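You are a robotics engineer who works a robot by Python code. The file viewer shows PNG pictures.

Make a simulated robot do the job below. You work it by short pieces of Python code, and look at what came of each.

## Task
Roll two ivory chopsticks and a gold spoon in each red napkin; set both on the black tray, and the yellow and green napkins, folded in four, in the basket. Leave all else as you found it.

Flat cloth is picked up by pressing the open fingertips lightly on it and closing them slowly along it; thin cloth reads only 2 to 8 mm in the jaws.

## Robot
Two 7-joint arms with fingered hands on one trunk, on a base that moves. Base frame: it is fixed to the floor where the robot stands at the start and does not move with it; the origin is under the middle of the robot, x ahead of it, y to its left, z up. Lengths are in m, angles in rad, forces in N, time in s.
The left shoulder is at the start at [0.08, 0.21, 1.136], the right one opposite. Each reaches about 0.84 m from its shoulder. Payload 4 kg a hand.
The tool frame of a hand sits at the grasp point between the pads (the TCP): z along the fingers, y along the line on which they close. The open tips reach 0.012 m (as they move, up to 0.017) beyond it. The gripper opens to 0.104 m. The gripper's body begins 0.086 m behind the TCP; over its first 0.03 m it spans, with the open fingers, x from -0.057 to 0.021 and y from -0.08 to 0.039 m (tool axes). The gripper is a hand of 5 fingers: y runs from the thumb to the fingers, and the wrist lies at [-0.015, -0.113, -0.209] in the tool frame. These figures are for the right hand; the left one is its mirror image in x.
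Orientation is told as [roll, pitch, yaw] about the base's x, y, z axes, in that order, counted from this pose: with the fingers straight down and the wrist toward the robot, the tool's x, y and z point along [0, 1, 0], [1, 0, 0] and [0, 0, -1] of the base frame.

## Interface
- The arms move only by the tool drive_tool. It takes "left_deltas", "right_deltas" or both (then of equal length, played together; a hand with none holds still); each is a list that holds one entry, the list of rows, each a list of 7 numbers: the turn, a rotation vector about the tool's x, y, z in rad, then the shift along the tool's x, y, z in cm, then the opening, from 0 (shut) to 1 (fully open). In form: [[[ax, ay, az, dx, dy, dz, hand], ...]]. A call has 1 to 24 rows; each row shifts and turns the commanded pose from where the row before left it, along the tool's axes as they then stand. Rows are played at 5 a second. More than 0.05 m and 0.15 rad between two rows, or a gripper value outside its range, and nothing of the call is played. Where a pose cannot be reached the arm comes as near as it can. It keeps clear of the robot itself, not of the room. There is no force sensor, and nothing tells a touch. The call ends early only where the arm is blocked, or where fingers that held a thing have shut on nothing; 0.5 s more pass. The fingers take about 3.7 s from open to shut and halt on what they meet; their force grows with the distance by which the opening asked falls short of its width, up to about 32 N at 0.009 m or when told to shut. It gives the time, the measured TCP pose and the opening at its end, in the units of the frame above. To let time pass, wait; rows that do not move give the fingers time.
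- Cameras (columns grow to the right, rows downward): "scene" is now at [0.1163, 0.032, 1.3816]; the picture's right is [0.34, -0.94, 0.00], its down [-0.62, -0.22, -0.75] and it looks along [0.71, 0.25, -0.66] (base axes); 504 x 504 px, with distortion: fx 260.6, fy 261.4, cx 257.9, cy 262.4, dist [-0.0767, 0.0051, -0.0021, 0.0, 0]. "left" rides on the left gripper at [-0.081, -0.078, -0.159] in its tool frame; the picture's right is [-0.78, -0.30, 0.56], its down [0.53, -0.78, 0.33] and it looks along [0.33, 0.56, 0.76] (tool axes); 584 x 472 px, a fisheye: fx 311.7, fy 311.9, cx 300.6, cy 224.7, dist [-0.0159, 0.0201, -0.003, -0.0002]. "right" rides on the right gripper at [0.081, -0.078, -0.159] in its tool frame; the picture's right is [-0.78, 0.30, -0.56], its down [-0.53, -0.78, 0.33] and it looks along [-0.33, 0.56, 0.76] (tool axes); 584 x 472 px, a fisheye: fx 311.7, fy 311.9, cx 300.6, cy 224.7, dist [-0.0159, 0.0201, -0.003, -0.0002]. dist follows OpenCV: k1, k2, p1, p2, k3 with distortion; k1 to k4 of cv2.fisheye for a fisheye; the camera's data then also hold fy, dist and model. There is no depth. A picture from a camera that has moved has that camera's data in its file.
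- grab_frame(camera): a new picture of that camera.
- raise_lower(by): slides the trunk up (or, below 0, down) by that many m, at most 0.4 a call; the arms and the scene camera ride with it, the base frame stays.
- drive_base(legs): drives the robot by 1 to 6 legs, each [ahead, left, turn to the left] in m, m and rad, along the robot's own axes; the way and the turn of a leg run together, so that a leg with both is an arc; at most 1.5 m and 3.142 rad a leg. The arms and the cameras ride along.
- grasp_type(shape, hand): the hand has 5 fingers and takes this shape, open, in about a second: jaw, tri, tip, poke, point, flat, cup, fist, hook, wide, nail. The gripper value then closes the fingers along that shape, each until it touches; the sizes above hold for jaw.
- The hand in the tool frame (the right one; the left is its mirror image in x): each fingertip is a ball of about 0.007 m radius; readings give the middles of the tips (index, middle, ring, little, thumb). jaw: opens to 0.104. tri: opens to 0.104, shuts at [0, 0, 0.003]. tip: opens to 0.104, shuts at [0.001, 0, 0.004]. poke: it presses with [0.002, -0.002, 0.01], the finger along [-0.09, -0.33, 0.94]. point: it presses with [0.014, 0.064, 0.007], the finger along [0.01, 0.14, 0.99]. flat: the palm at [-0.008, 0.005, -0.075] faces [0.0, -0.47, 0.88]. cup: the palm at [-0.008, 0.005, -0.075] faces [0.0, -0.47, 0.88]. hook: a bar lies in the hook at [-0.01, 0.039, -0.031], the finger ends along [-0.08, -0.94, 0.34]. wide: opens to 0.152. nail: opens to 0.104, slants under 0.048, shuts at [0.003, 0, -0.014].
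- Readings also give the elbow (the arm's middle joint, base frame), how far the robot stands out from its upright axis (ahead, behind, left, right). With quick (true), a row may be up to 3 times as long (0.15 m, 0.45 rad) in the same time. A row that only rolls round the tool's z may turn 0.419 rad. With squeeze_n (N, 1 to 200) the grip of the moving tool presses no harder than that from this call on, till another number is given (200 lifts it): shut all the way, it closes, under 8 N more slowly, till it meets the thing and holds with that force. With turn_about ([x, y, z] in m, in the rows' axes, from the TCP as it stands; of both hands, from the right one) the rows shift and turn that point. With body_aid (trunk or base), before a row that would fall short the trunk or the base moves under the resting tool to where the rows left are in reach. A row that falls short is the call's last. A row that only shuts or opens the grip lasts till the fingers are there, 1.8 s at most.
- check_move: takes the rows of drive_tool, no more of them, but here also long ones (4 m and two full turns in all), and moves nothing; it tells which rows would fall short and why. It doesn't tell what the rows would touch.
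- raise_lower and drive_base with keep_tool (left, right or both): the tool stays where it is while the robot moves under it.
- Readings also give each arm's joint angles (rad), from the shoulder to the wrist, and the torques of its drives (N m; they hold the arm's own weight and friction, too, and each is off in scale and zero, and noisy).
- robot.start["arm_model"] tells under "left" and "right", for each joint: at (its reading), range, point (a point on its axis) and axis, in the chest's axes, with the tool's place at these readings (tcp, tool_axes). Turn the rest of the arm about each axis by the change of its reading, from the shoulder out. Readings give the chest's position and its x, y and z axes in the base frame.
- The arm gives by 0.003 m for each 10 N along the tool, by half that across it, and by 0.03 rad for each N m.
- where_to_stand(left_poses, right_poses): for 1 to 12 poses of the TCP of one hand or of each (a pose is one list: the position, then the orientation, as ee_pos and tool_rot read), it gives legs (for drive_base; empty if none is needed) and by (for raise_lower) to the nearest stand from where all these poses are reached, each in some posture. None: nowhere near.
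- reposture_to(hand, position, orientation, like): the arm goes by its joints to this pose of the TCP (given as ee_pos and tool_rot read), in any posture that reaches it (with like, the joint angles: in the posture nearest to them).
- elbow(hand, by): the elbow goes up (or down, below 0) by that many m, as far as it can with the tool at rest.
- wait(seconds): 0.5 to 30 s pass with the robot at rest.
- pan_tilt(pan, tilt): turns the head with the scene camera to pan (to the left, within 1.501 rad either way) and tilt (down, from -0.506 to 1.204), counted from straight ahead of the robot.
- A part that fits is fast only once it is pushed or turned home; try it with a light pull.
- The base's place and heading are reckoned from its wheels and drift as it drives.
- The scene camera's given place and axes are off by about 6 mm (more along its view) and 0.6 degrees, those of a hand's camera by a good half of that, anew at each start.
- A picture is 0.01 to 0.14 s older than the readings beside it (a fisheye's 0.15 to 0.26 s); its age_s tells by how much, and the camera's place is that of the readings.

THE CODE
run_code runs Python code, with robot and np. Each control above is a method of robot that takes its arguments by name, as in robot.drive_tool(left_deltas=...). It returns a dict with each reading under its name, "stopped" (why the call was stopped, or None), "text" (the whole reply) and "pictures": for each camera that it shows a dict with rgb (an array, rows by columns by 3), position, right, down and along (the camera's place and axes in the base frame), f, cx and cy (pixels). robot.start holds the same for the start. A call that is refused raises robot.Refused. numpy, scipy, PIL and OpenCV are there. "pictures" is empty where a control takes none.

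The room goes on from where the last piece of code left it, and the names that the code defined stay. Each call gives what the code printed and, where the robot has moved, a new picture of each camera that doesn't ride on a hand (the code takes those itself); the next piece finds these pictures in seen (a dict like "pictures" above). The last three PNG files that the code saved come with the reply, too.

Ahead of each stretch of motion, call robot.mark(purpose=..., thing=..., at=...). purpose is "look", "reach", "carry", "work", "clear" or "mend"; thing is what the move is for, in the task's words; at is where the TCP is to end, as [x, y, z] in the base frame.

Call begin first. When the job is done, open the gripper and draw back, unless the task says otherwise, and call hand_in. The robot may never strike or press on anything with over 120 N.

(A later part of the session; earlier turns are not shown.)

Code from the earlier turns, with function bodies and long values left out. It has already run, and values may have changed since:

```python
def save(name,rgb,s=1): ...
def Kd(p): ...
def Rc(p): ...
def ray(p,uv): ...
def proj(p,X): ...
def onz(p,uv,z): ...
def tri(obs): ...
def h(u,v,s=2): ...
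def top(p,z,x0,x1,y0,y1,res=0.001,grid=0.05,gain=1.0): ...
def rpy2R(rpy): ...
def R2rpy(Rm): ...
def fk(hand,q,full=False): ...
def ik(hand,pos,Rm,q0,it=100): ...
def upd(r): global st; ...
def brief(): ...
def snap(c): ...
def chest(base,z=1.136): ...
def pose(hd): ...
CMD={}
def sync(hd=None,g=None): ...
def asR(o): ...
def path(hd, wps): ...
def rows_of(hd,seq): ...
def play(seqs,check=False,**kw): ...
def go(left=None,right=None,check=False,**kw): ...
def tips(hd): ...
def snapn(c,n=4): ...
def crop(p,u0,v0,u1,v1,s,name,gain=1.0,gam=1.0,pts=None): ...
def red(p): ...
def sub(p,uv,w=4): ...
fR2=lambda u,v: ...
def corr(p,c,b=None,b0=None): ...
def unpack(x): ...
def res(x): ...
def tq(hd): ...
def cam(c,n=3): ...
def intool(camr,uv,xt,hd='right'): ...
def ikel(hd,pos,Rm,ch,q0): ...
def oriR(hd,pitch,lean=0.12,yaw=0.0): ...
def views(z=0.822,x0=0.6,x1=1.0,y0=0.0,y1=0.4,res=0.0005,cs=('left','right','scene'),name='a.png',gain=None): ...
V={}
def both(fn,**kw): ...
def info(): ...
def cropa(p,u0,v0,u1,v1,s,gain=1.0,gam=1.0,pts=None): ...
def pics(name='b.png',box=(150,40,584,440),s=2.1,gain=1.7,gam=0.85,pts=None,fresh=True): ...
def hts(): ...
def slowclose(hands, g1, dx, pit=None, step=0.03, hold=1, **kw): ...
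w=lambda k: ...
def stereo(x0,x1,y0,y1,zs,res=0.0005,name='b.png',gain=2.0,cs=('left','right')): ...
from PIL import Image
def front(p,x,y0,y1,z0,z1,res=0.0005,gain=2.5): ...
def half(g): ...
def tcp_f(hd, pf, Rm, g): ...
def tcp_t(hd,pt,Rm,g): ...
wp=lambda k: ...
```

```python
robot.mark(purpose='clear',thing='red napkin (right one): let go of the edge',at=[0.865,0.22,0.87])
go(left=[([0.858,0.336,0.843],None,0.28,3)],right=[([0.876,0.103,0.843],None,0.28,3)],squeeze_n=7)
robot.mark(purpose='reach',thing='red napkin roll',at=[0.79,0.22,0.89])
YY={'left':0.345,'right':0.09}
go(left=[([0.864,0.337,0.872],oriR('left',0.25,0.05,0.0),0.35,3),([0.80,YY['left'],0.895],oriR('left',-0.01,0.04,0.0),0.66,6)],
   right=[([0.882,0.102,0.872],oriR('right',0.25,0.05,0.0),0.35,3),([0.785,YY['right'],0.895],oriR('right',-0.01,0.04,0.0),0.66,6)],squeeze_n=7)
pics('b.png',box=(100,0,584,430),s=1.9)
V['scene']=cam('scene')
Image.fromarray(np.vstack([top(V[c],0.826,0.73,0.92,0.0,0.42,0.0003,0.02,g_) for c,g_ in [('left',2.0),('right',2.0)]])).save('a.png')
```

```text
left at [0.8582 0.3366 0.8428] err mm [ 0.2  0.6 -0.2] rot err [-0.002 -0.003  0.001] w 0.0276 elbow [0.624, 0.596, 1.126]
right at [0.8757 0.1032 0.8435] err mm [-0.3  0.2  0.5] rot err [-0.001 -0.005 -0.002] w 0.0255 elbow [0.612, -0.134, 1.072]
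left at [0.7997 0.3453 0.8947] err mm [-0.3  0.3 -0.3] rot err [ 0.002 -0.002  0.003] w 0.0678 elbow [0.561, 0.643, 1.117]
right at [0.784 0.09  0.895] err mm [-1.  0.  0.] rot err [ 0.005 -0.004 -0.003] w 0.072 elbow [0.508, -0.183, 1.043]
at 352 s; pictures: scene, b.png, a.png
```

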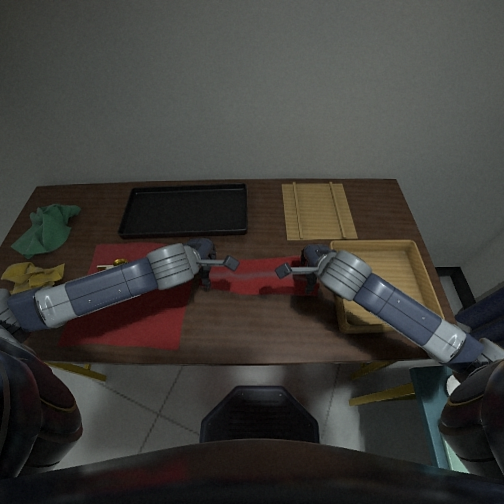

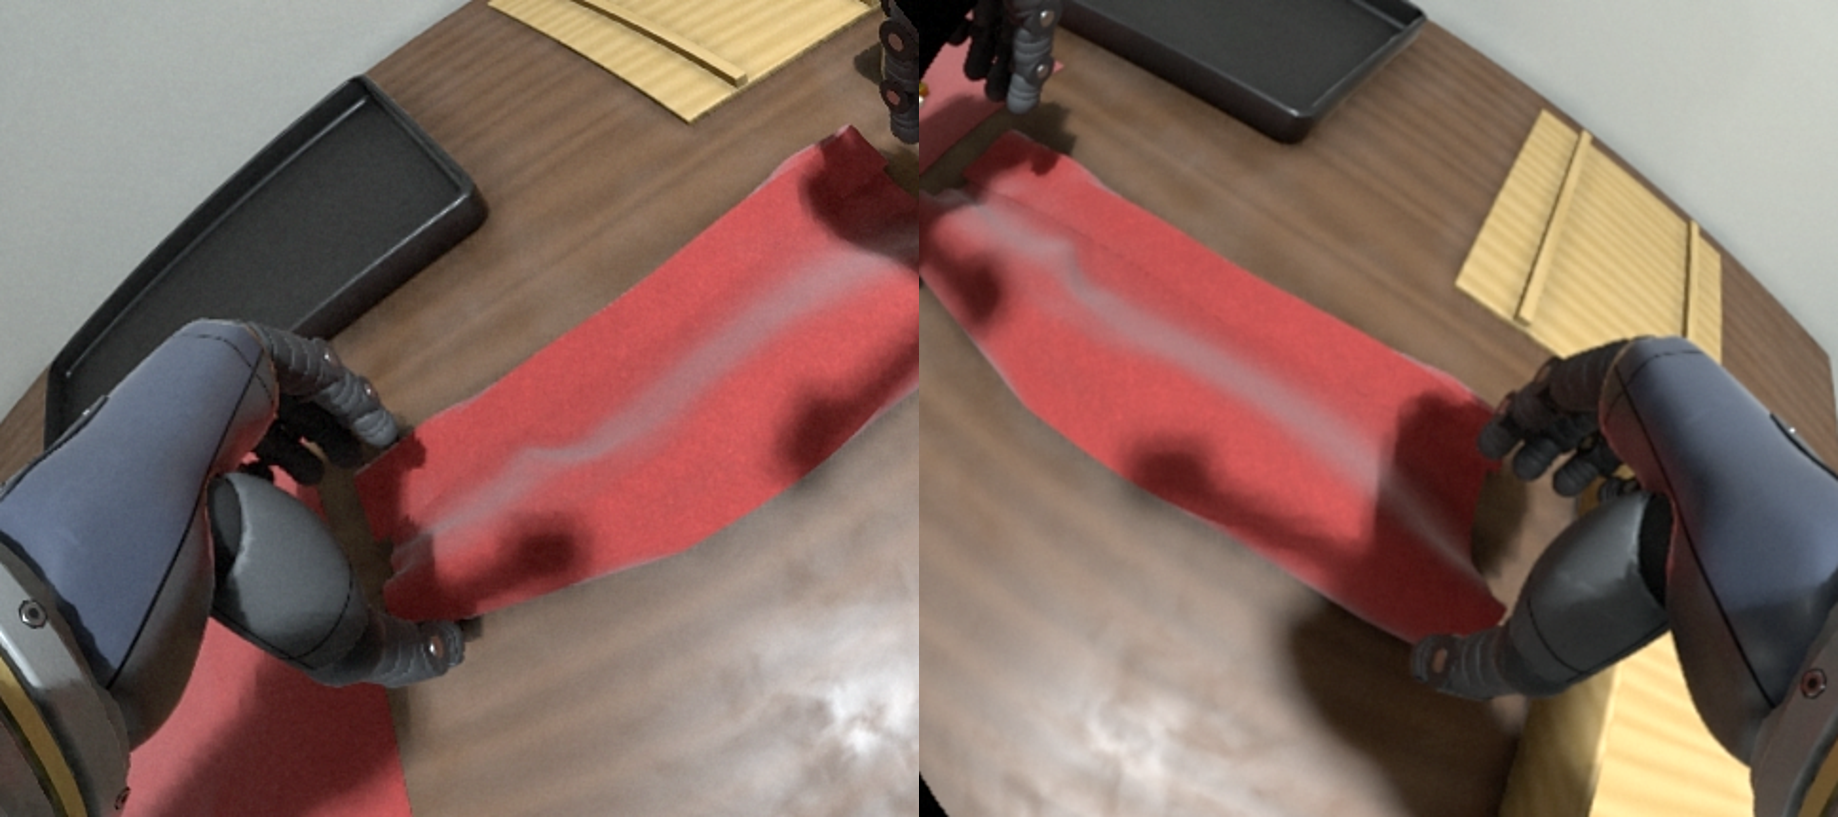

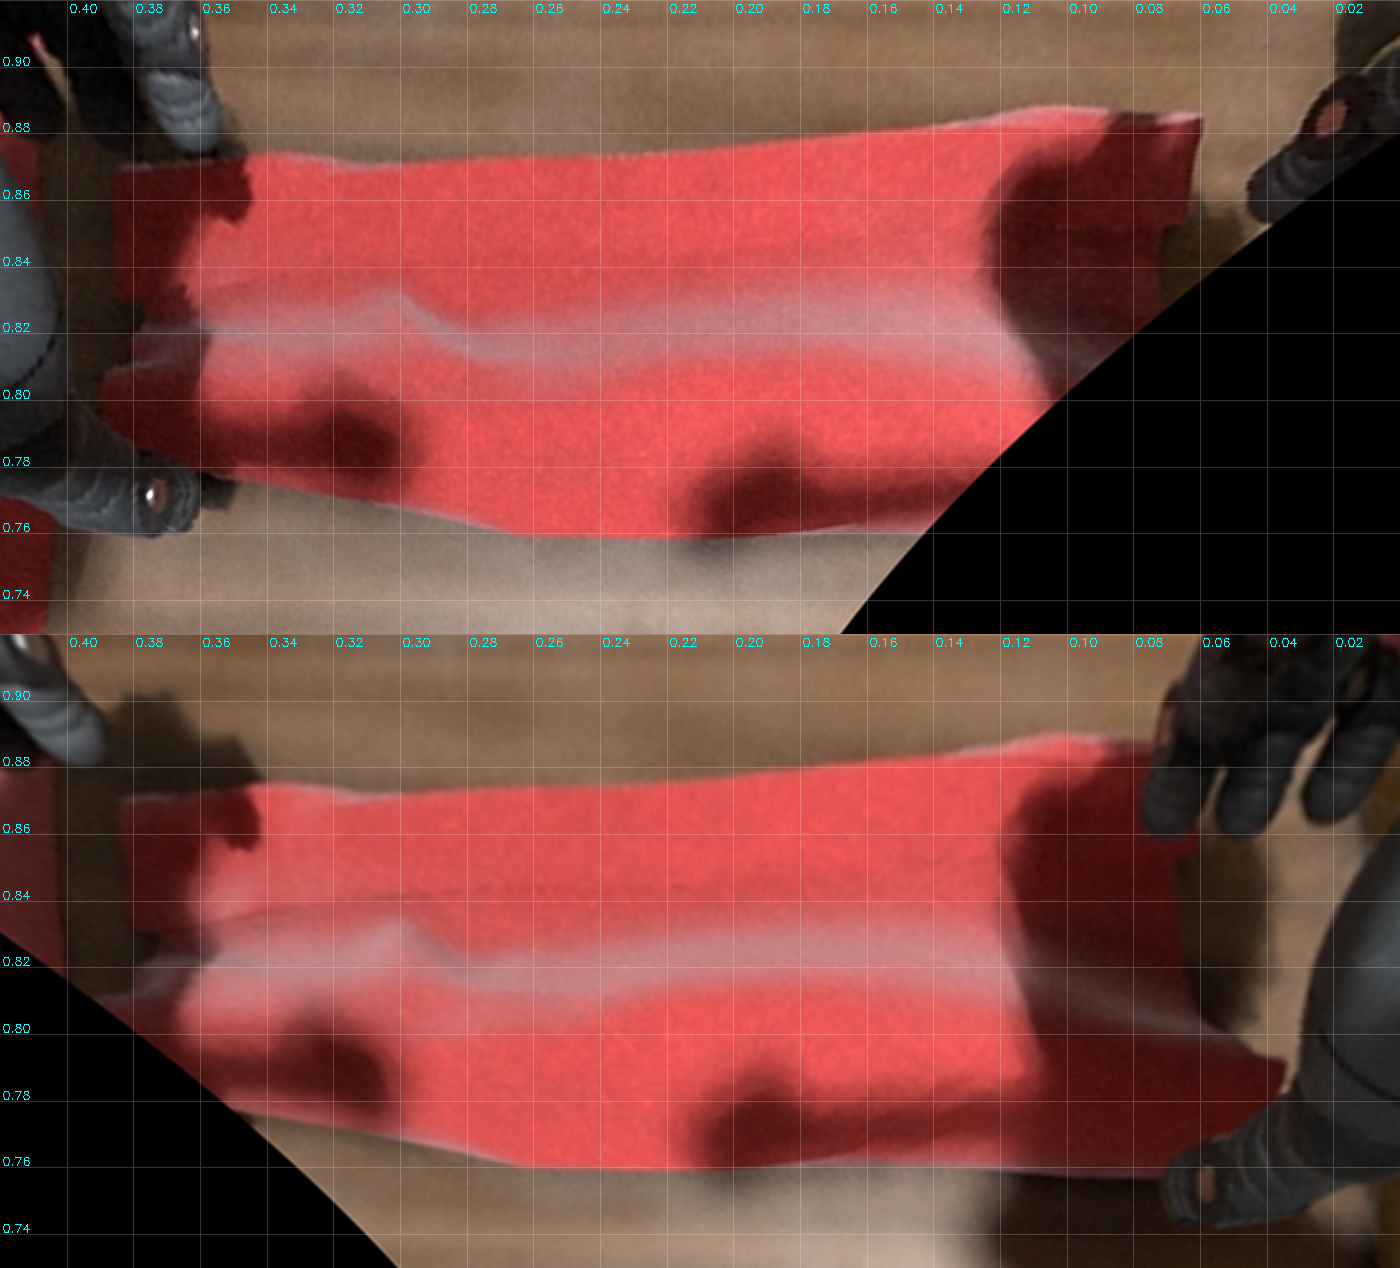

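```python
YY={'left':0.355,'right':0.086}; XX={'left':0.801,'right':0.784}; GG={'left':0.52,'right':0.58}
RR={'left':oriR('left',-0.01,0.04,-0.08),'right':oriR('right',-0.01,0.03,0.0)}
robot.mark(purpose='reach',thing='red napkin roll: both ends',at=[0.792,0.22,0.8285])
both(lambda k:[([XX[k],YY[k],0.852],RR[k],GG[k],4),([XX[k],YY[k],0.8285],None,None,4)],squeeze_n=9)
hts()
pics('b.png',box=(100,0,584,430),s=1.9)
```

```text
left at [0.8011 0.3553 0.8321] err mm [0.1 0.3 3.6] rot err [-0.    -0.002  0.003] w 0.0546 elbow [0.543, 0.643, 1.103]
right at [0.7838 0.0857 0.832 ] err mm [-0.2 -0.3  3.5] rot err [-0.002 -0.004 -0.004] w 0.06 elbow [0.493, -0.18, 1.035]
left pitch -0.012 tip z [0.8288 0.8294 0.8309 0.8287] x [0.8347 0.8359 0.8377 0.7665]
right pitch -0.014 tip z [0.8277 0.8275 0.8322 0.829 ] x [0.8209 0.821  0.8211 0.747 ]
tilt [0.0006, 0.0, 1.0]
at 354 s; pictures: scene, b.png
```

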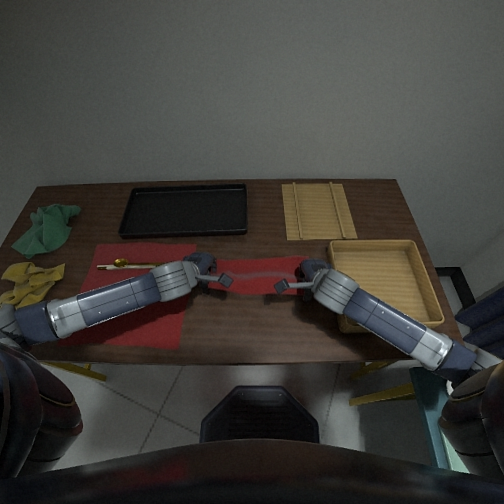

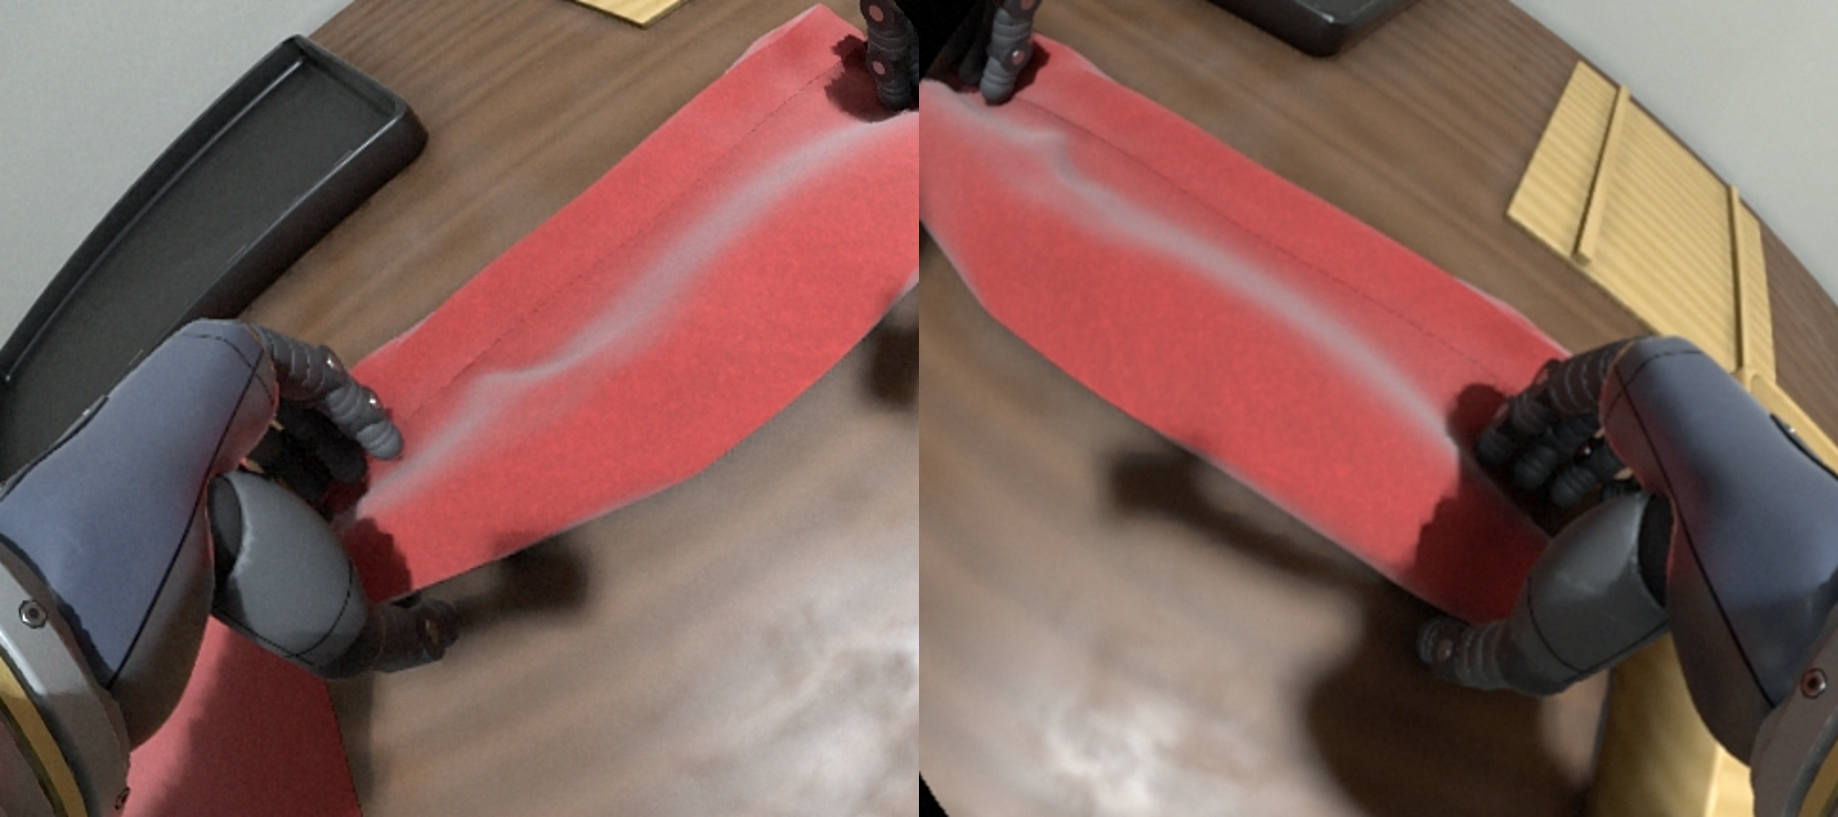

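```python
slowclose(['left','right'],0.12,{'left':[-0.004,0,0],'right':[-0.004,0,0]},step=0.05,hold=1,squeeze_n=9)
both(lambda k:[(None,None,0.0,1)],squeeze_n=9)
hts(); info()
pics('b.png',box=(100,0,584,430),s=1.9)
```

```text
left at [0.7974 0.3551 0.8309] err mm [0.4 0.1 2.4] rot err [ 0.002 -0.006  0.003] w 0.0156 elbow [0.539, 0.644, 1.101]
right at [0.7798 0.0851 0.8319] err mm [-0.2 -0.9  3.4] rot err [-0.    -0.007 -0.005] w 0.0156 elbow [0.489, -0.182, 1.035]
left at [0.7974 0.3549 0.8307] err mm [ 0.4 -0.1  2.2] rot err [ 0.002 -0.006  0.003] w 0.0141 elbow [0.539, 0.644, 1.101]
right at [0.78   0.0851 0.8318] err mm [ 0.  -0.9  3.3] rot err [-0.    -0.006 -0.005] w 0.0147 elbow [0.489, -0.182, 1.035]
left pitch -0.016 tip z [0.828  0.8282 0.8304 0.8303] x [0.8092 0.8103 0.8085 0.7926]
right pitch -0.016 tip z [0.8286 0.8279 0.8309 0.8302] x [0.7929 0.794  0.7889 0.7696]
tilt [0.0011, 0.0001, 1.0]
left tq [-0.27  7.64  2.32  2.25  0.29 -0.17  0.06] tips [[12.3, 3.1], [12.1, 2.3], [9.1, -0.6], [-4.8, 0.3]]
right tq [-0.07  3.85 -0.15  2.33 -0.04  0.05  0.15] tips [[12.8, 3.6], [14.0, 3.8], [9.0, 0.2], [-10.4, 1.5]]
tilt [0.0011, 0.0001, 1.0] t 359.5
at 360 s; pictures: scene, b.png
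```

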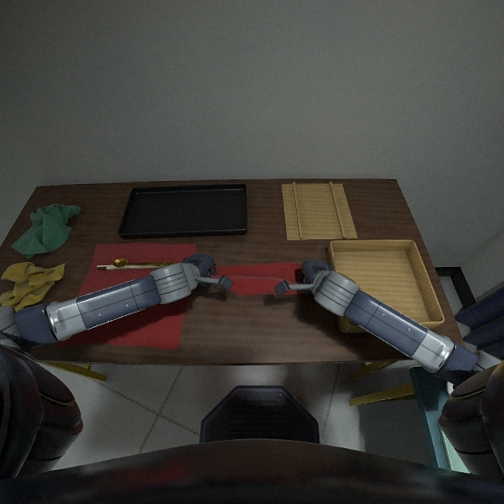

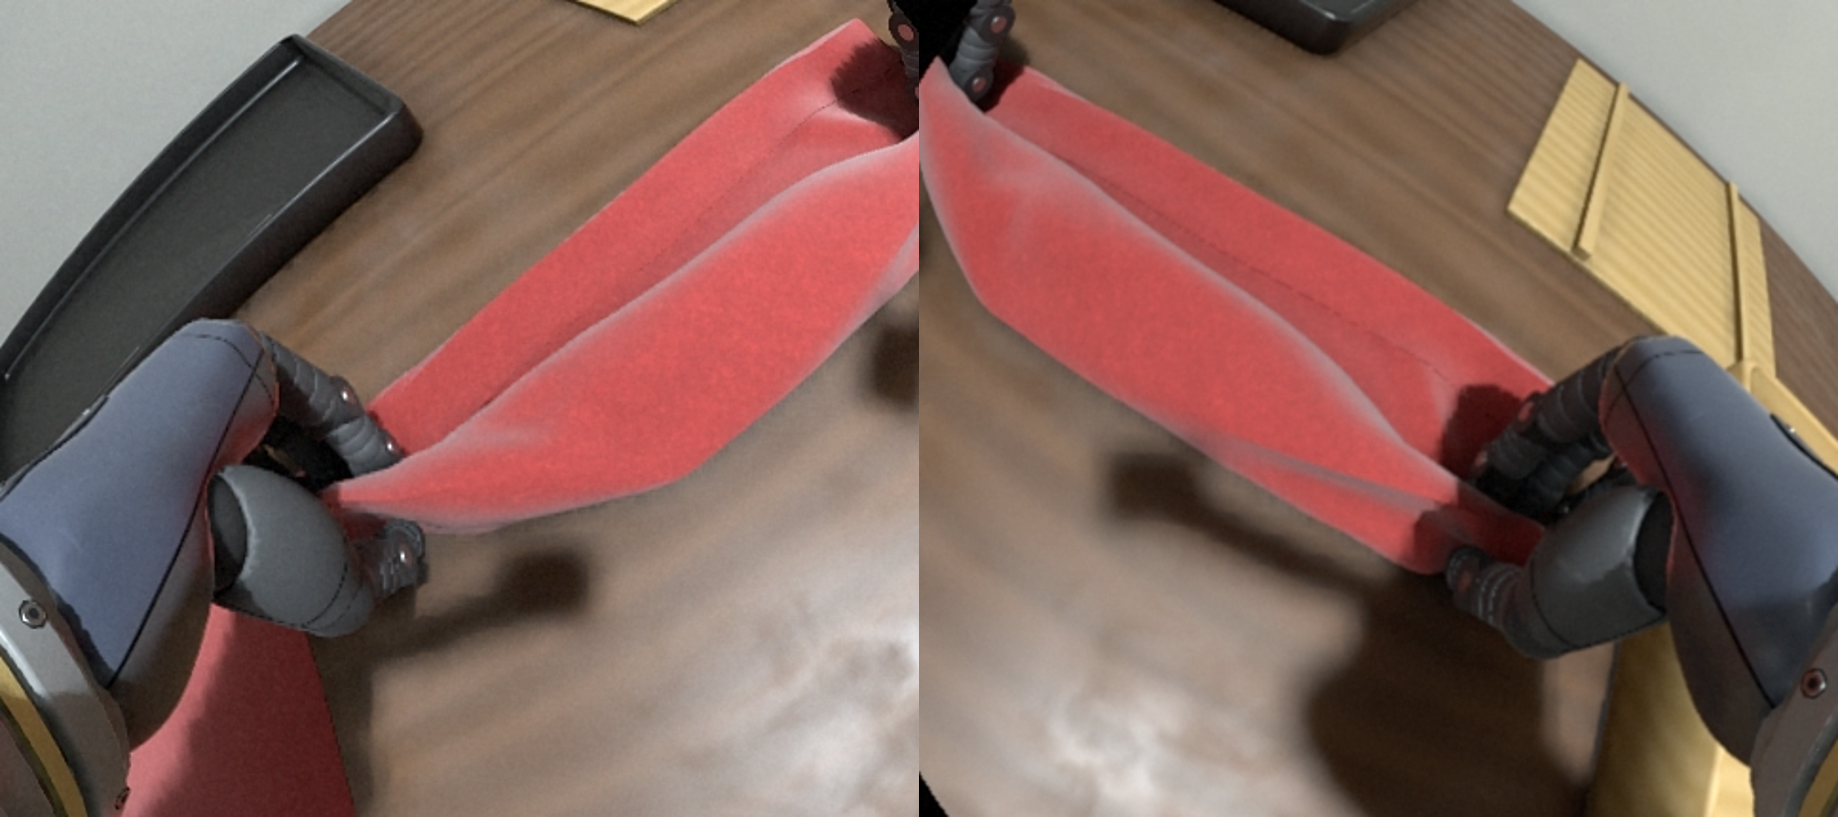

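```python
robot.mark(purpose='carry',thing='red napkin roll',at=[0.79,0.22,0.865])
pl=CMD['left'][0].copy(); pr=CMD['right'][0].copy()
go(left=[(pl+[0,0,0.010],None,None,4),(pl+[0,0,0.012],None,None,2),([0.795,0.354,0.865],oriR('left',-0.35,0.04,-0.04),None,6)],
   right=[(pr+[0,0,0.010],None,None,4),(pr+[0,0,0.012],None,None,2),([0.785,0.087,0.865],oriR('right',-0.35,0.03,0.0),None,6)],squeeze_n=9)
hts(); info()
pics('b.png',box=(100,0,584,430),s=1.9)
V['scene']=cam('scene'); crop(V['scene'],180,230,340,330,7,'c.png',gain=2.2)
```

```text
left at [0.7945 0.3548 0.8649] err mm [-0.5  0.8 -0.1] rot err [ 0.002 -0.003  0.001] w 0.0111 elbow [0.4701, 0.644, 1.071]
right at [0.7842 0.0867 0.8648] err mm [-0.8 -0.3 -0.2] rot err [-0.002  0.001 -0.005] w 0.0045 elbow [0.451, -0.192, 1.036]
left pitch -0.353 tip z [0.8658 0.8657 0.8665 0.8621] x [0.8065 0.8079 0.8049 0.79  ]
right pitch -0.349 tip z [0.8646 0.8643 0.8651 0.8603] x [0.7941 0.7927 0.7869 0.7784]
tilt [0.0018, 0.0001, 1.0]
left tq [ 0.56  5.79  3.72  4.53 -0.95  0.11  0.17] tips [[11.8, 3.6], [12.5, 3.3], [9.3, 0.7], [-5.2, 1.1]]
right tq [ 0.22  3.41  1.5   4.99 -1.01  0.32  0.21] tips [[9.2, 3.7], [7.9, 3.1], [2.7, -0.1], [-7.0, 2.3]]
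tilt [0.0018, 0.0001, 1.0] t 362.4
at 362 s; pictures: scene, b.png, c.png
```

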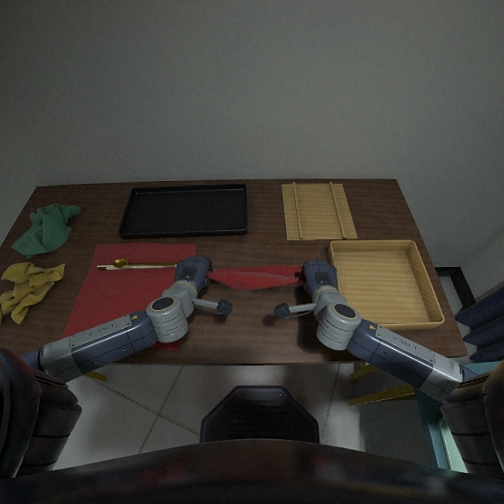

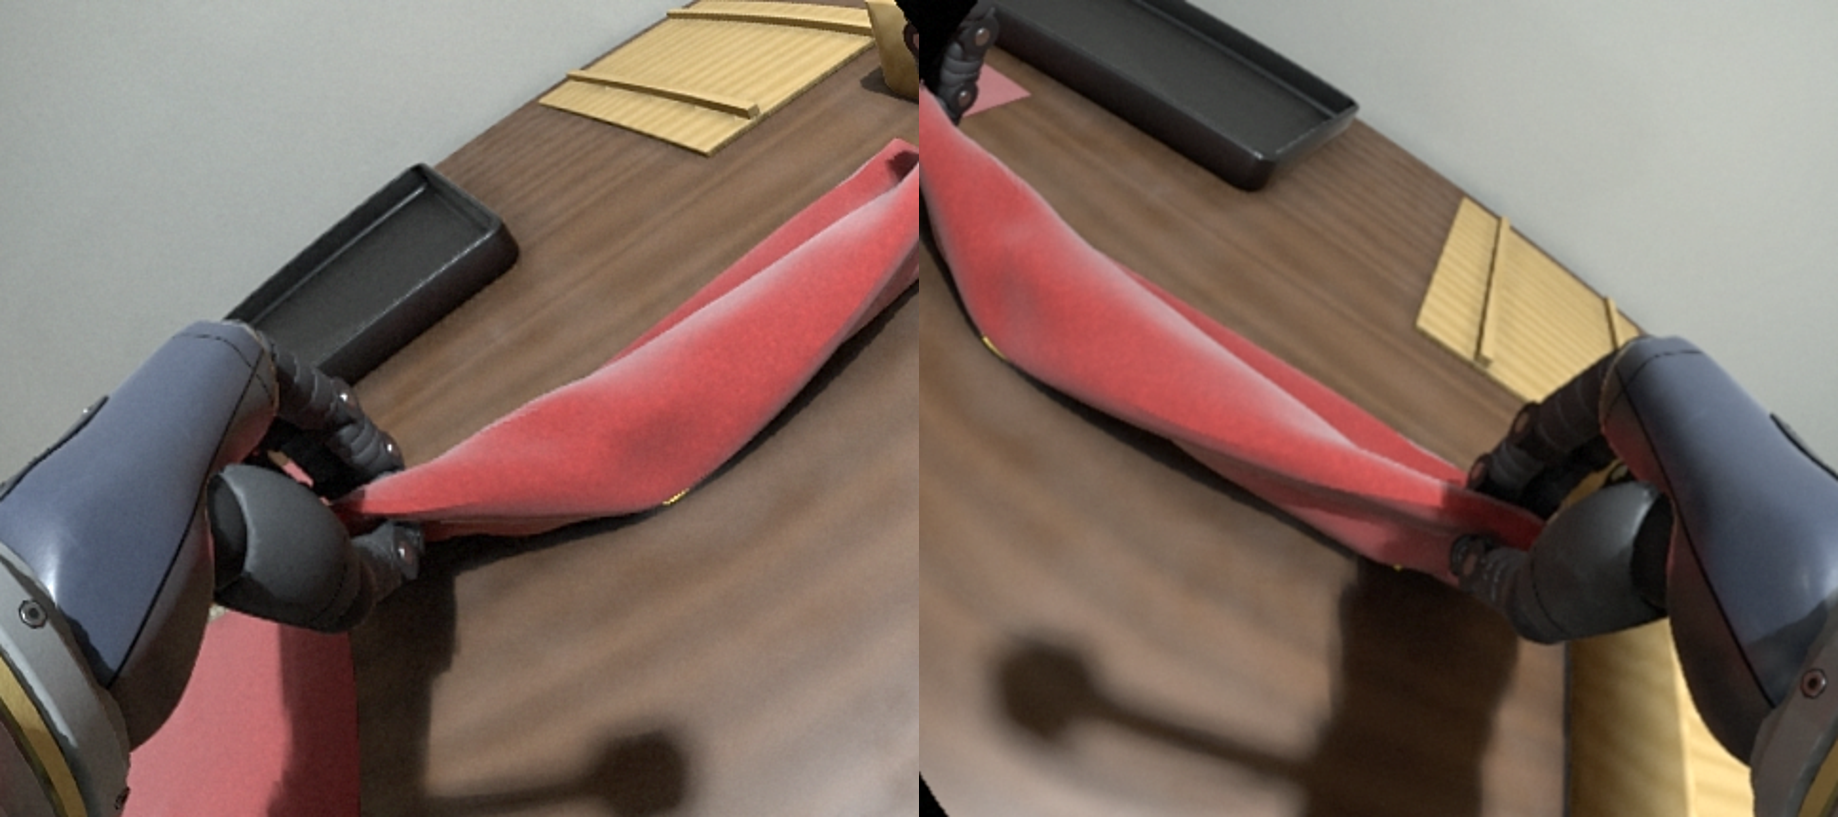

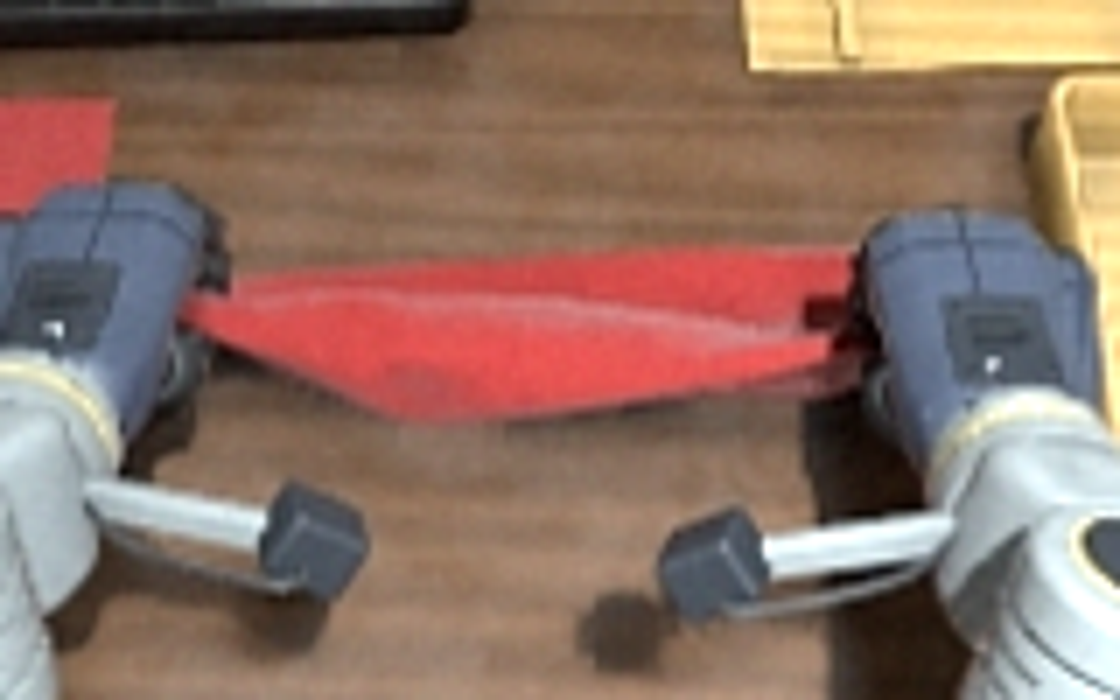

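```python
robot.mark(purpose='carry',thing='red napkin roll',at=[0.80,0.22,0.90])
go(left=[([0.80,0.354,0.897],oriR('left',-0.6,0.04,0.0),None,7)],
   right=[([0.797,0.088,0.90],oriR('right',-0.6,0.03,0.0),None,7)],squeeze_n=9)
info()
V['left']=cam('left',6);V['right']=cam('right',6)
b=cropa(V['left'],250,90,584,400,2.7,3.0,0.7,None)
a=cropa(V['right'],0,90,334,400,2.7,3.0,0.7,None)
Image.fromarray(np.hstack([b,a])).save('b.png')
Image.fromarray(np.vstack([np.hstack([front(V[c],x,0.02,0.42,0.80,0.93,gain=3.0) for c in ['left','right']]) for x in [0.785,0.80,0.815]])).save('a.png')
```

```text
left at [0.7991 0.3549 0.8967] err mm [-0.9  0.9 -0.3] rot err [-0.     0.     0.002] w 0.0111 elbow [0.443, 0.636, 1.058]
right at [0.7963 0.0871 0.8999] err mm [-0.7 -0.9 -0.1] rot err [-0.002  0.001 -0.003] w 0.0045 elbow [0.438, -0.195, 1.038]
left tq [-0.22  4.75  3.85  4.91 -0.93 -0.33  0.09] tips [[11.8, 3.6], [12.5, 3.3], [9.3, 0.7], [-5.2, 1.1]]
right tq [-0.18  3.34  1.55  5.51 -1.13  0.04  0.18] tips [[9.2, 3.7], [7.9, 3.1], [2.7, -0.1], [-7.0, 2.3]]
tilt [0.0015, 0.0001, 1.0] t 364.0
at 364 s; pictures: scene, b.png, a.png
```

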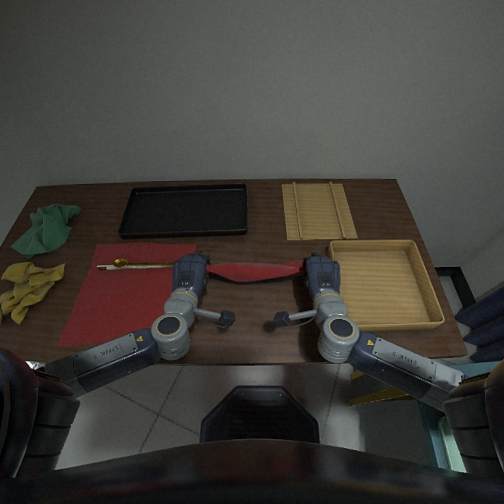

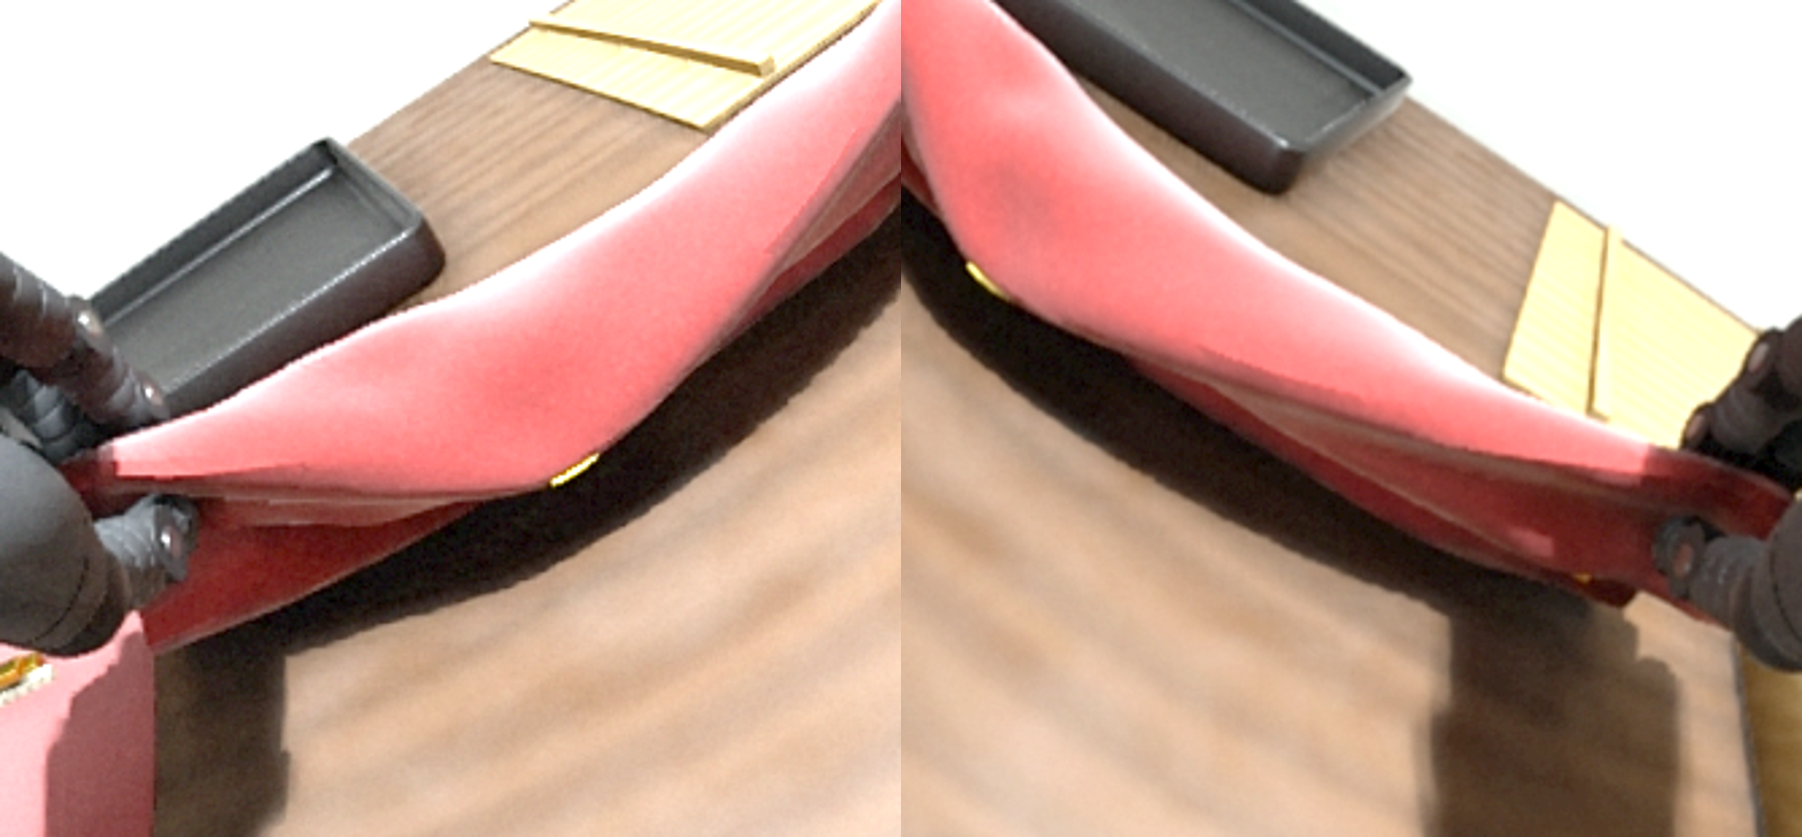

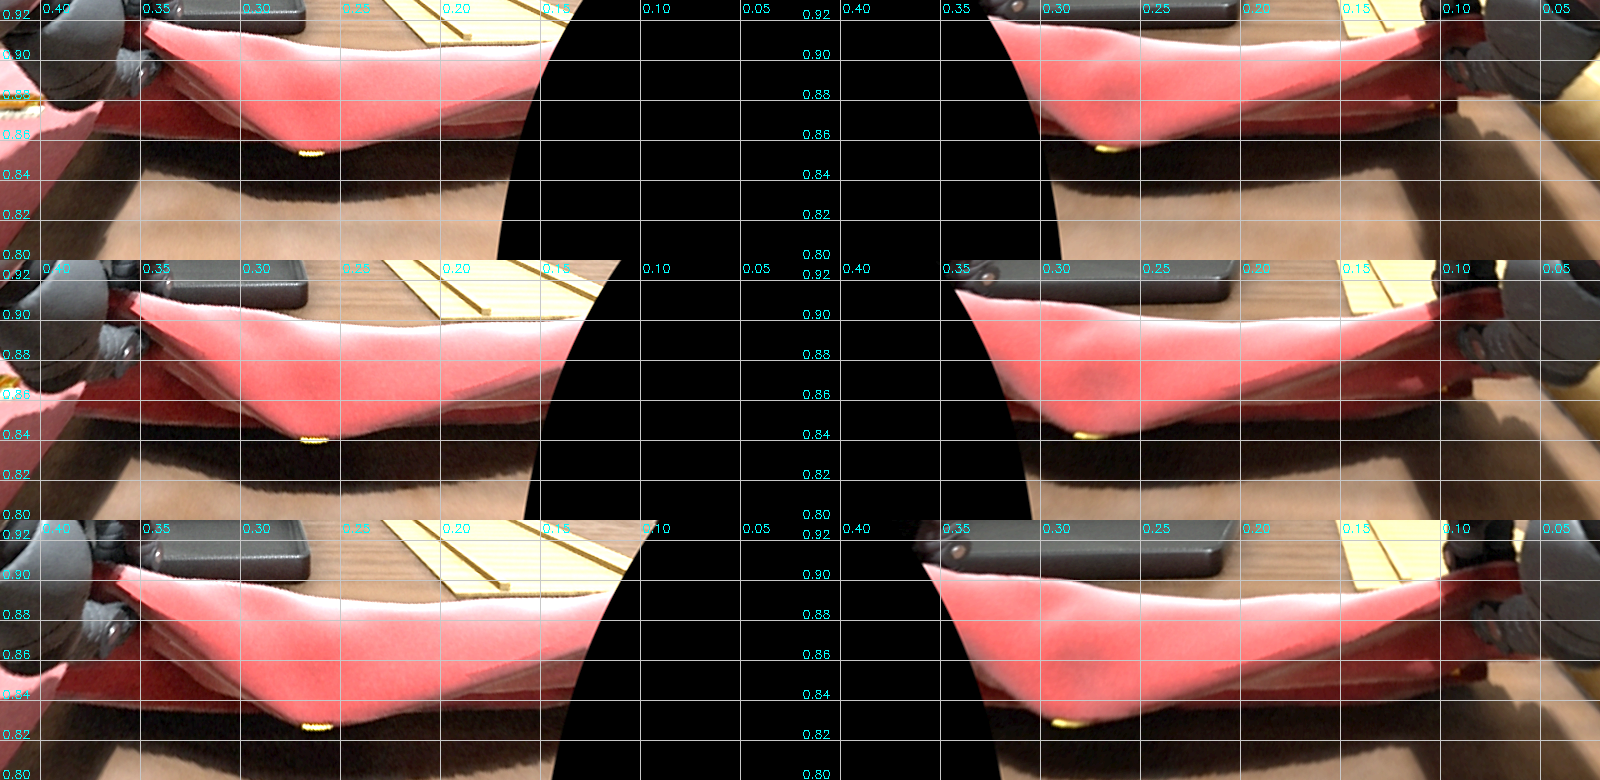

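```python
robot.mark(purpose='mend',thing='red napkin roll: open out the doubled edge',at=[0.765,0.22,0.836])
go(left=[([0.79,0.356,0.875],oriR('left',-0.3,0.04,0.0),None,3),([0.77,0.357,0.85],oriR('left',-0.05,0.04,0.0),None,3),([0.768,0.357,0.837],oriR('left',0.0,0.04,0.0),None,3)],
   right=[([0.787,0.09,0.877],oriR('right',-0.3,0.03,0.0),None,3),([0.765,0.091,0.851],oriR('right',-0.05,0.03,0.0),None,3),([0.763,0.091,0.837],oriR('right',0.0,0.03,0.0),None,3)],squeeze_n=9)
pics('b.png',box=(100,0,584,430),s=1.9)
V['scene']=cam('scene')
Image.fromarray(np.vstack([top(V[c],0.824,0.70,0.88,0.0,0.42,0.0003,0.02,g_) for c,g_ in [('left',2.0),('right',2.0)]])).save('a.png')
```

```text
left at [0.7672 0.3579 0.8365] err mm [-0.8  0.9 -0.5] rot err [ 0.002 -0.002  0.002] w 0.0111 elbow [0.501, 0.639, 1.075]
right at [0.7621 0.0902 0.8381] err mm [-0.9 -0.8  1.1] rot err [-0.002  0.    -0.002] w 0.0045 elbow [0.476, -0.177, 1.028]
at 367 s; pictures: scene, b.png, a.png
```

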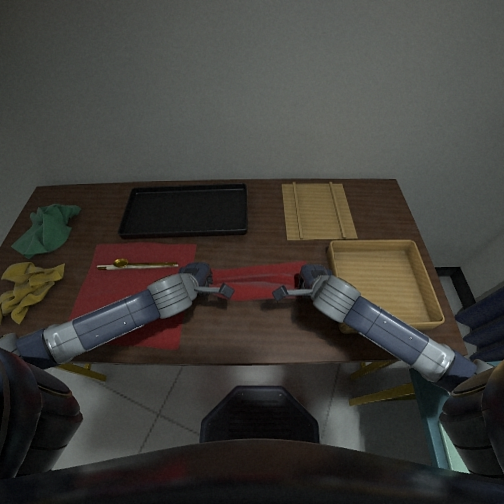

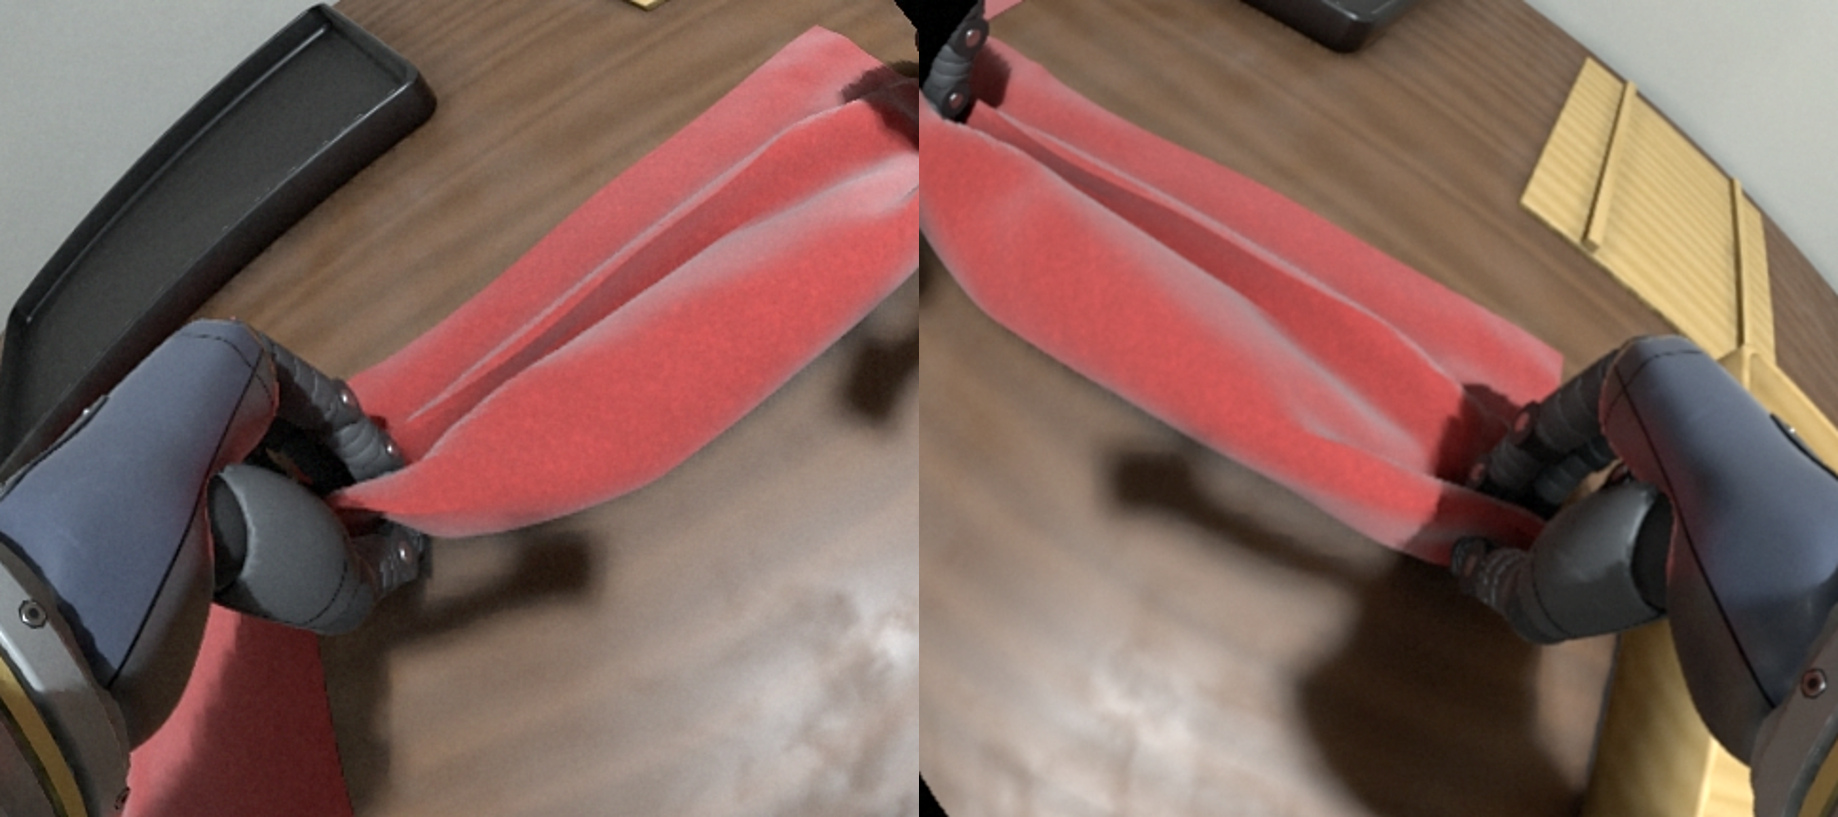

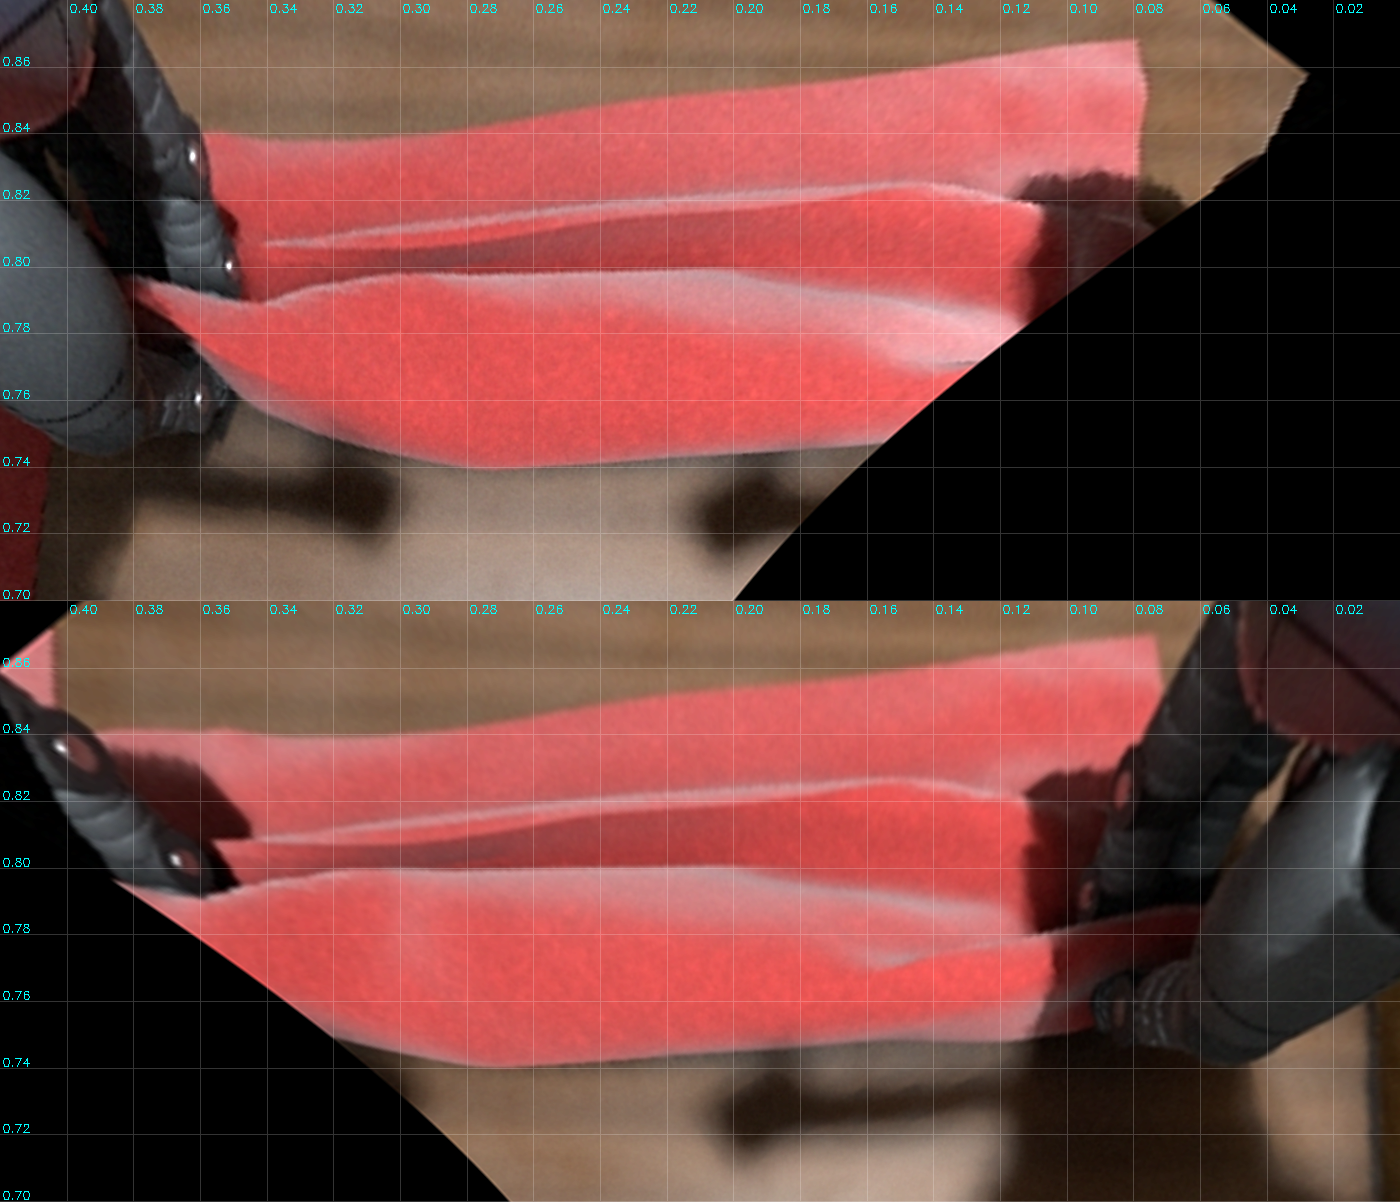

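```python
robot.mark(purpose='carry',thing='red napkin roll to the black tray',at=[0.90,0.475,0.975])
go(left=[([0.772,0.357,0.86],oriR('left',-0.1,0.04,0.0),None,4),([0.80,0.356,0.925],oriR('left',-0.3,0.04,0.0),None,4),([0.835,0.356,0.975],oriR('left',-0.4,0.04,0.0),None,5)],
   right=[([0.768,0.091,0.862],oriR('right',-0.1,0.03,0.0),None,4),([0.80,0.09,0.928],oriR('right',-0.3,0.03,0.0),None,4),([0.835,0.09,0.98],oriR('right',-0.4,0.03,0.0),None,5)],squeeze_n=9)
V['left']=cam('left');V['right']=cam('right');V['scene']=cam('scene')
b=cropa(V['left'],250,90,584,400,2.7,3.0,0.7,None)
a=cropa(V['right'],0,90,334,400,2.7,3.0,0.7,None)
Image.fromarray(np.hstack([b,a])).save('b.png')
Image.fromarray(np.hstack([top(V[c],z,0.92,1.25,0.22,0.73,0.0008,0.05,g_) for c,z,g_ in [('scene',0.845,2.5),('left',0.845,2.5)]])).save('a.png')
```

```text
left at [0.8347 0.3566 0.9738] err mm [-0.3  0.6 -1.2] rot err [0.002 0.002 0.001] w 0.0111 elbow [0.509, 0.644, 1.084]
right at [0.8341 0.0896 0.9802] err mm [-0.9 -0.4  0.2] rot err [-0.002 -0.003 -0.001] w 0.0045 elbow [0.495, -0.173, 1.03]
at 370 s; pictures: scene, b.png, a.png
```

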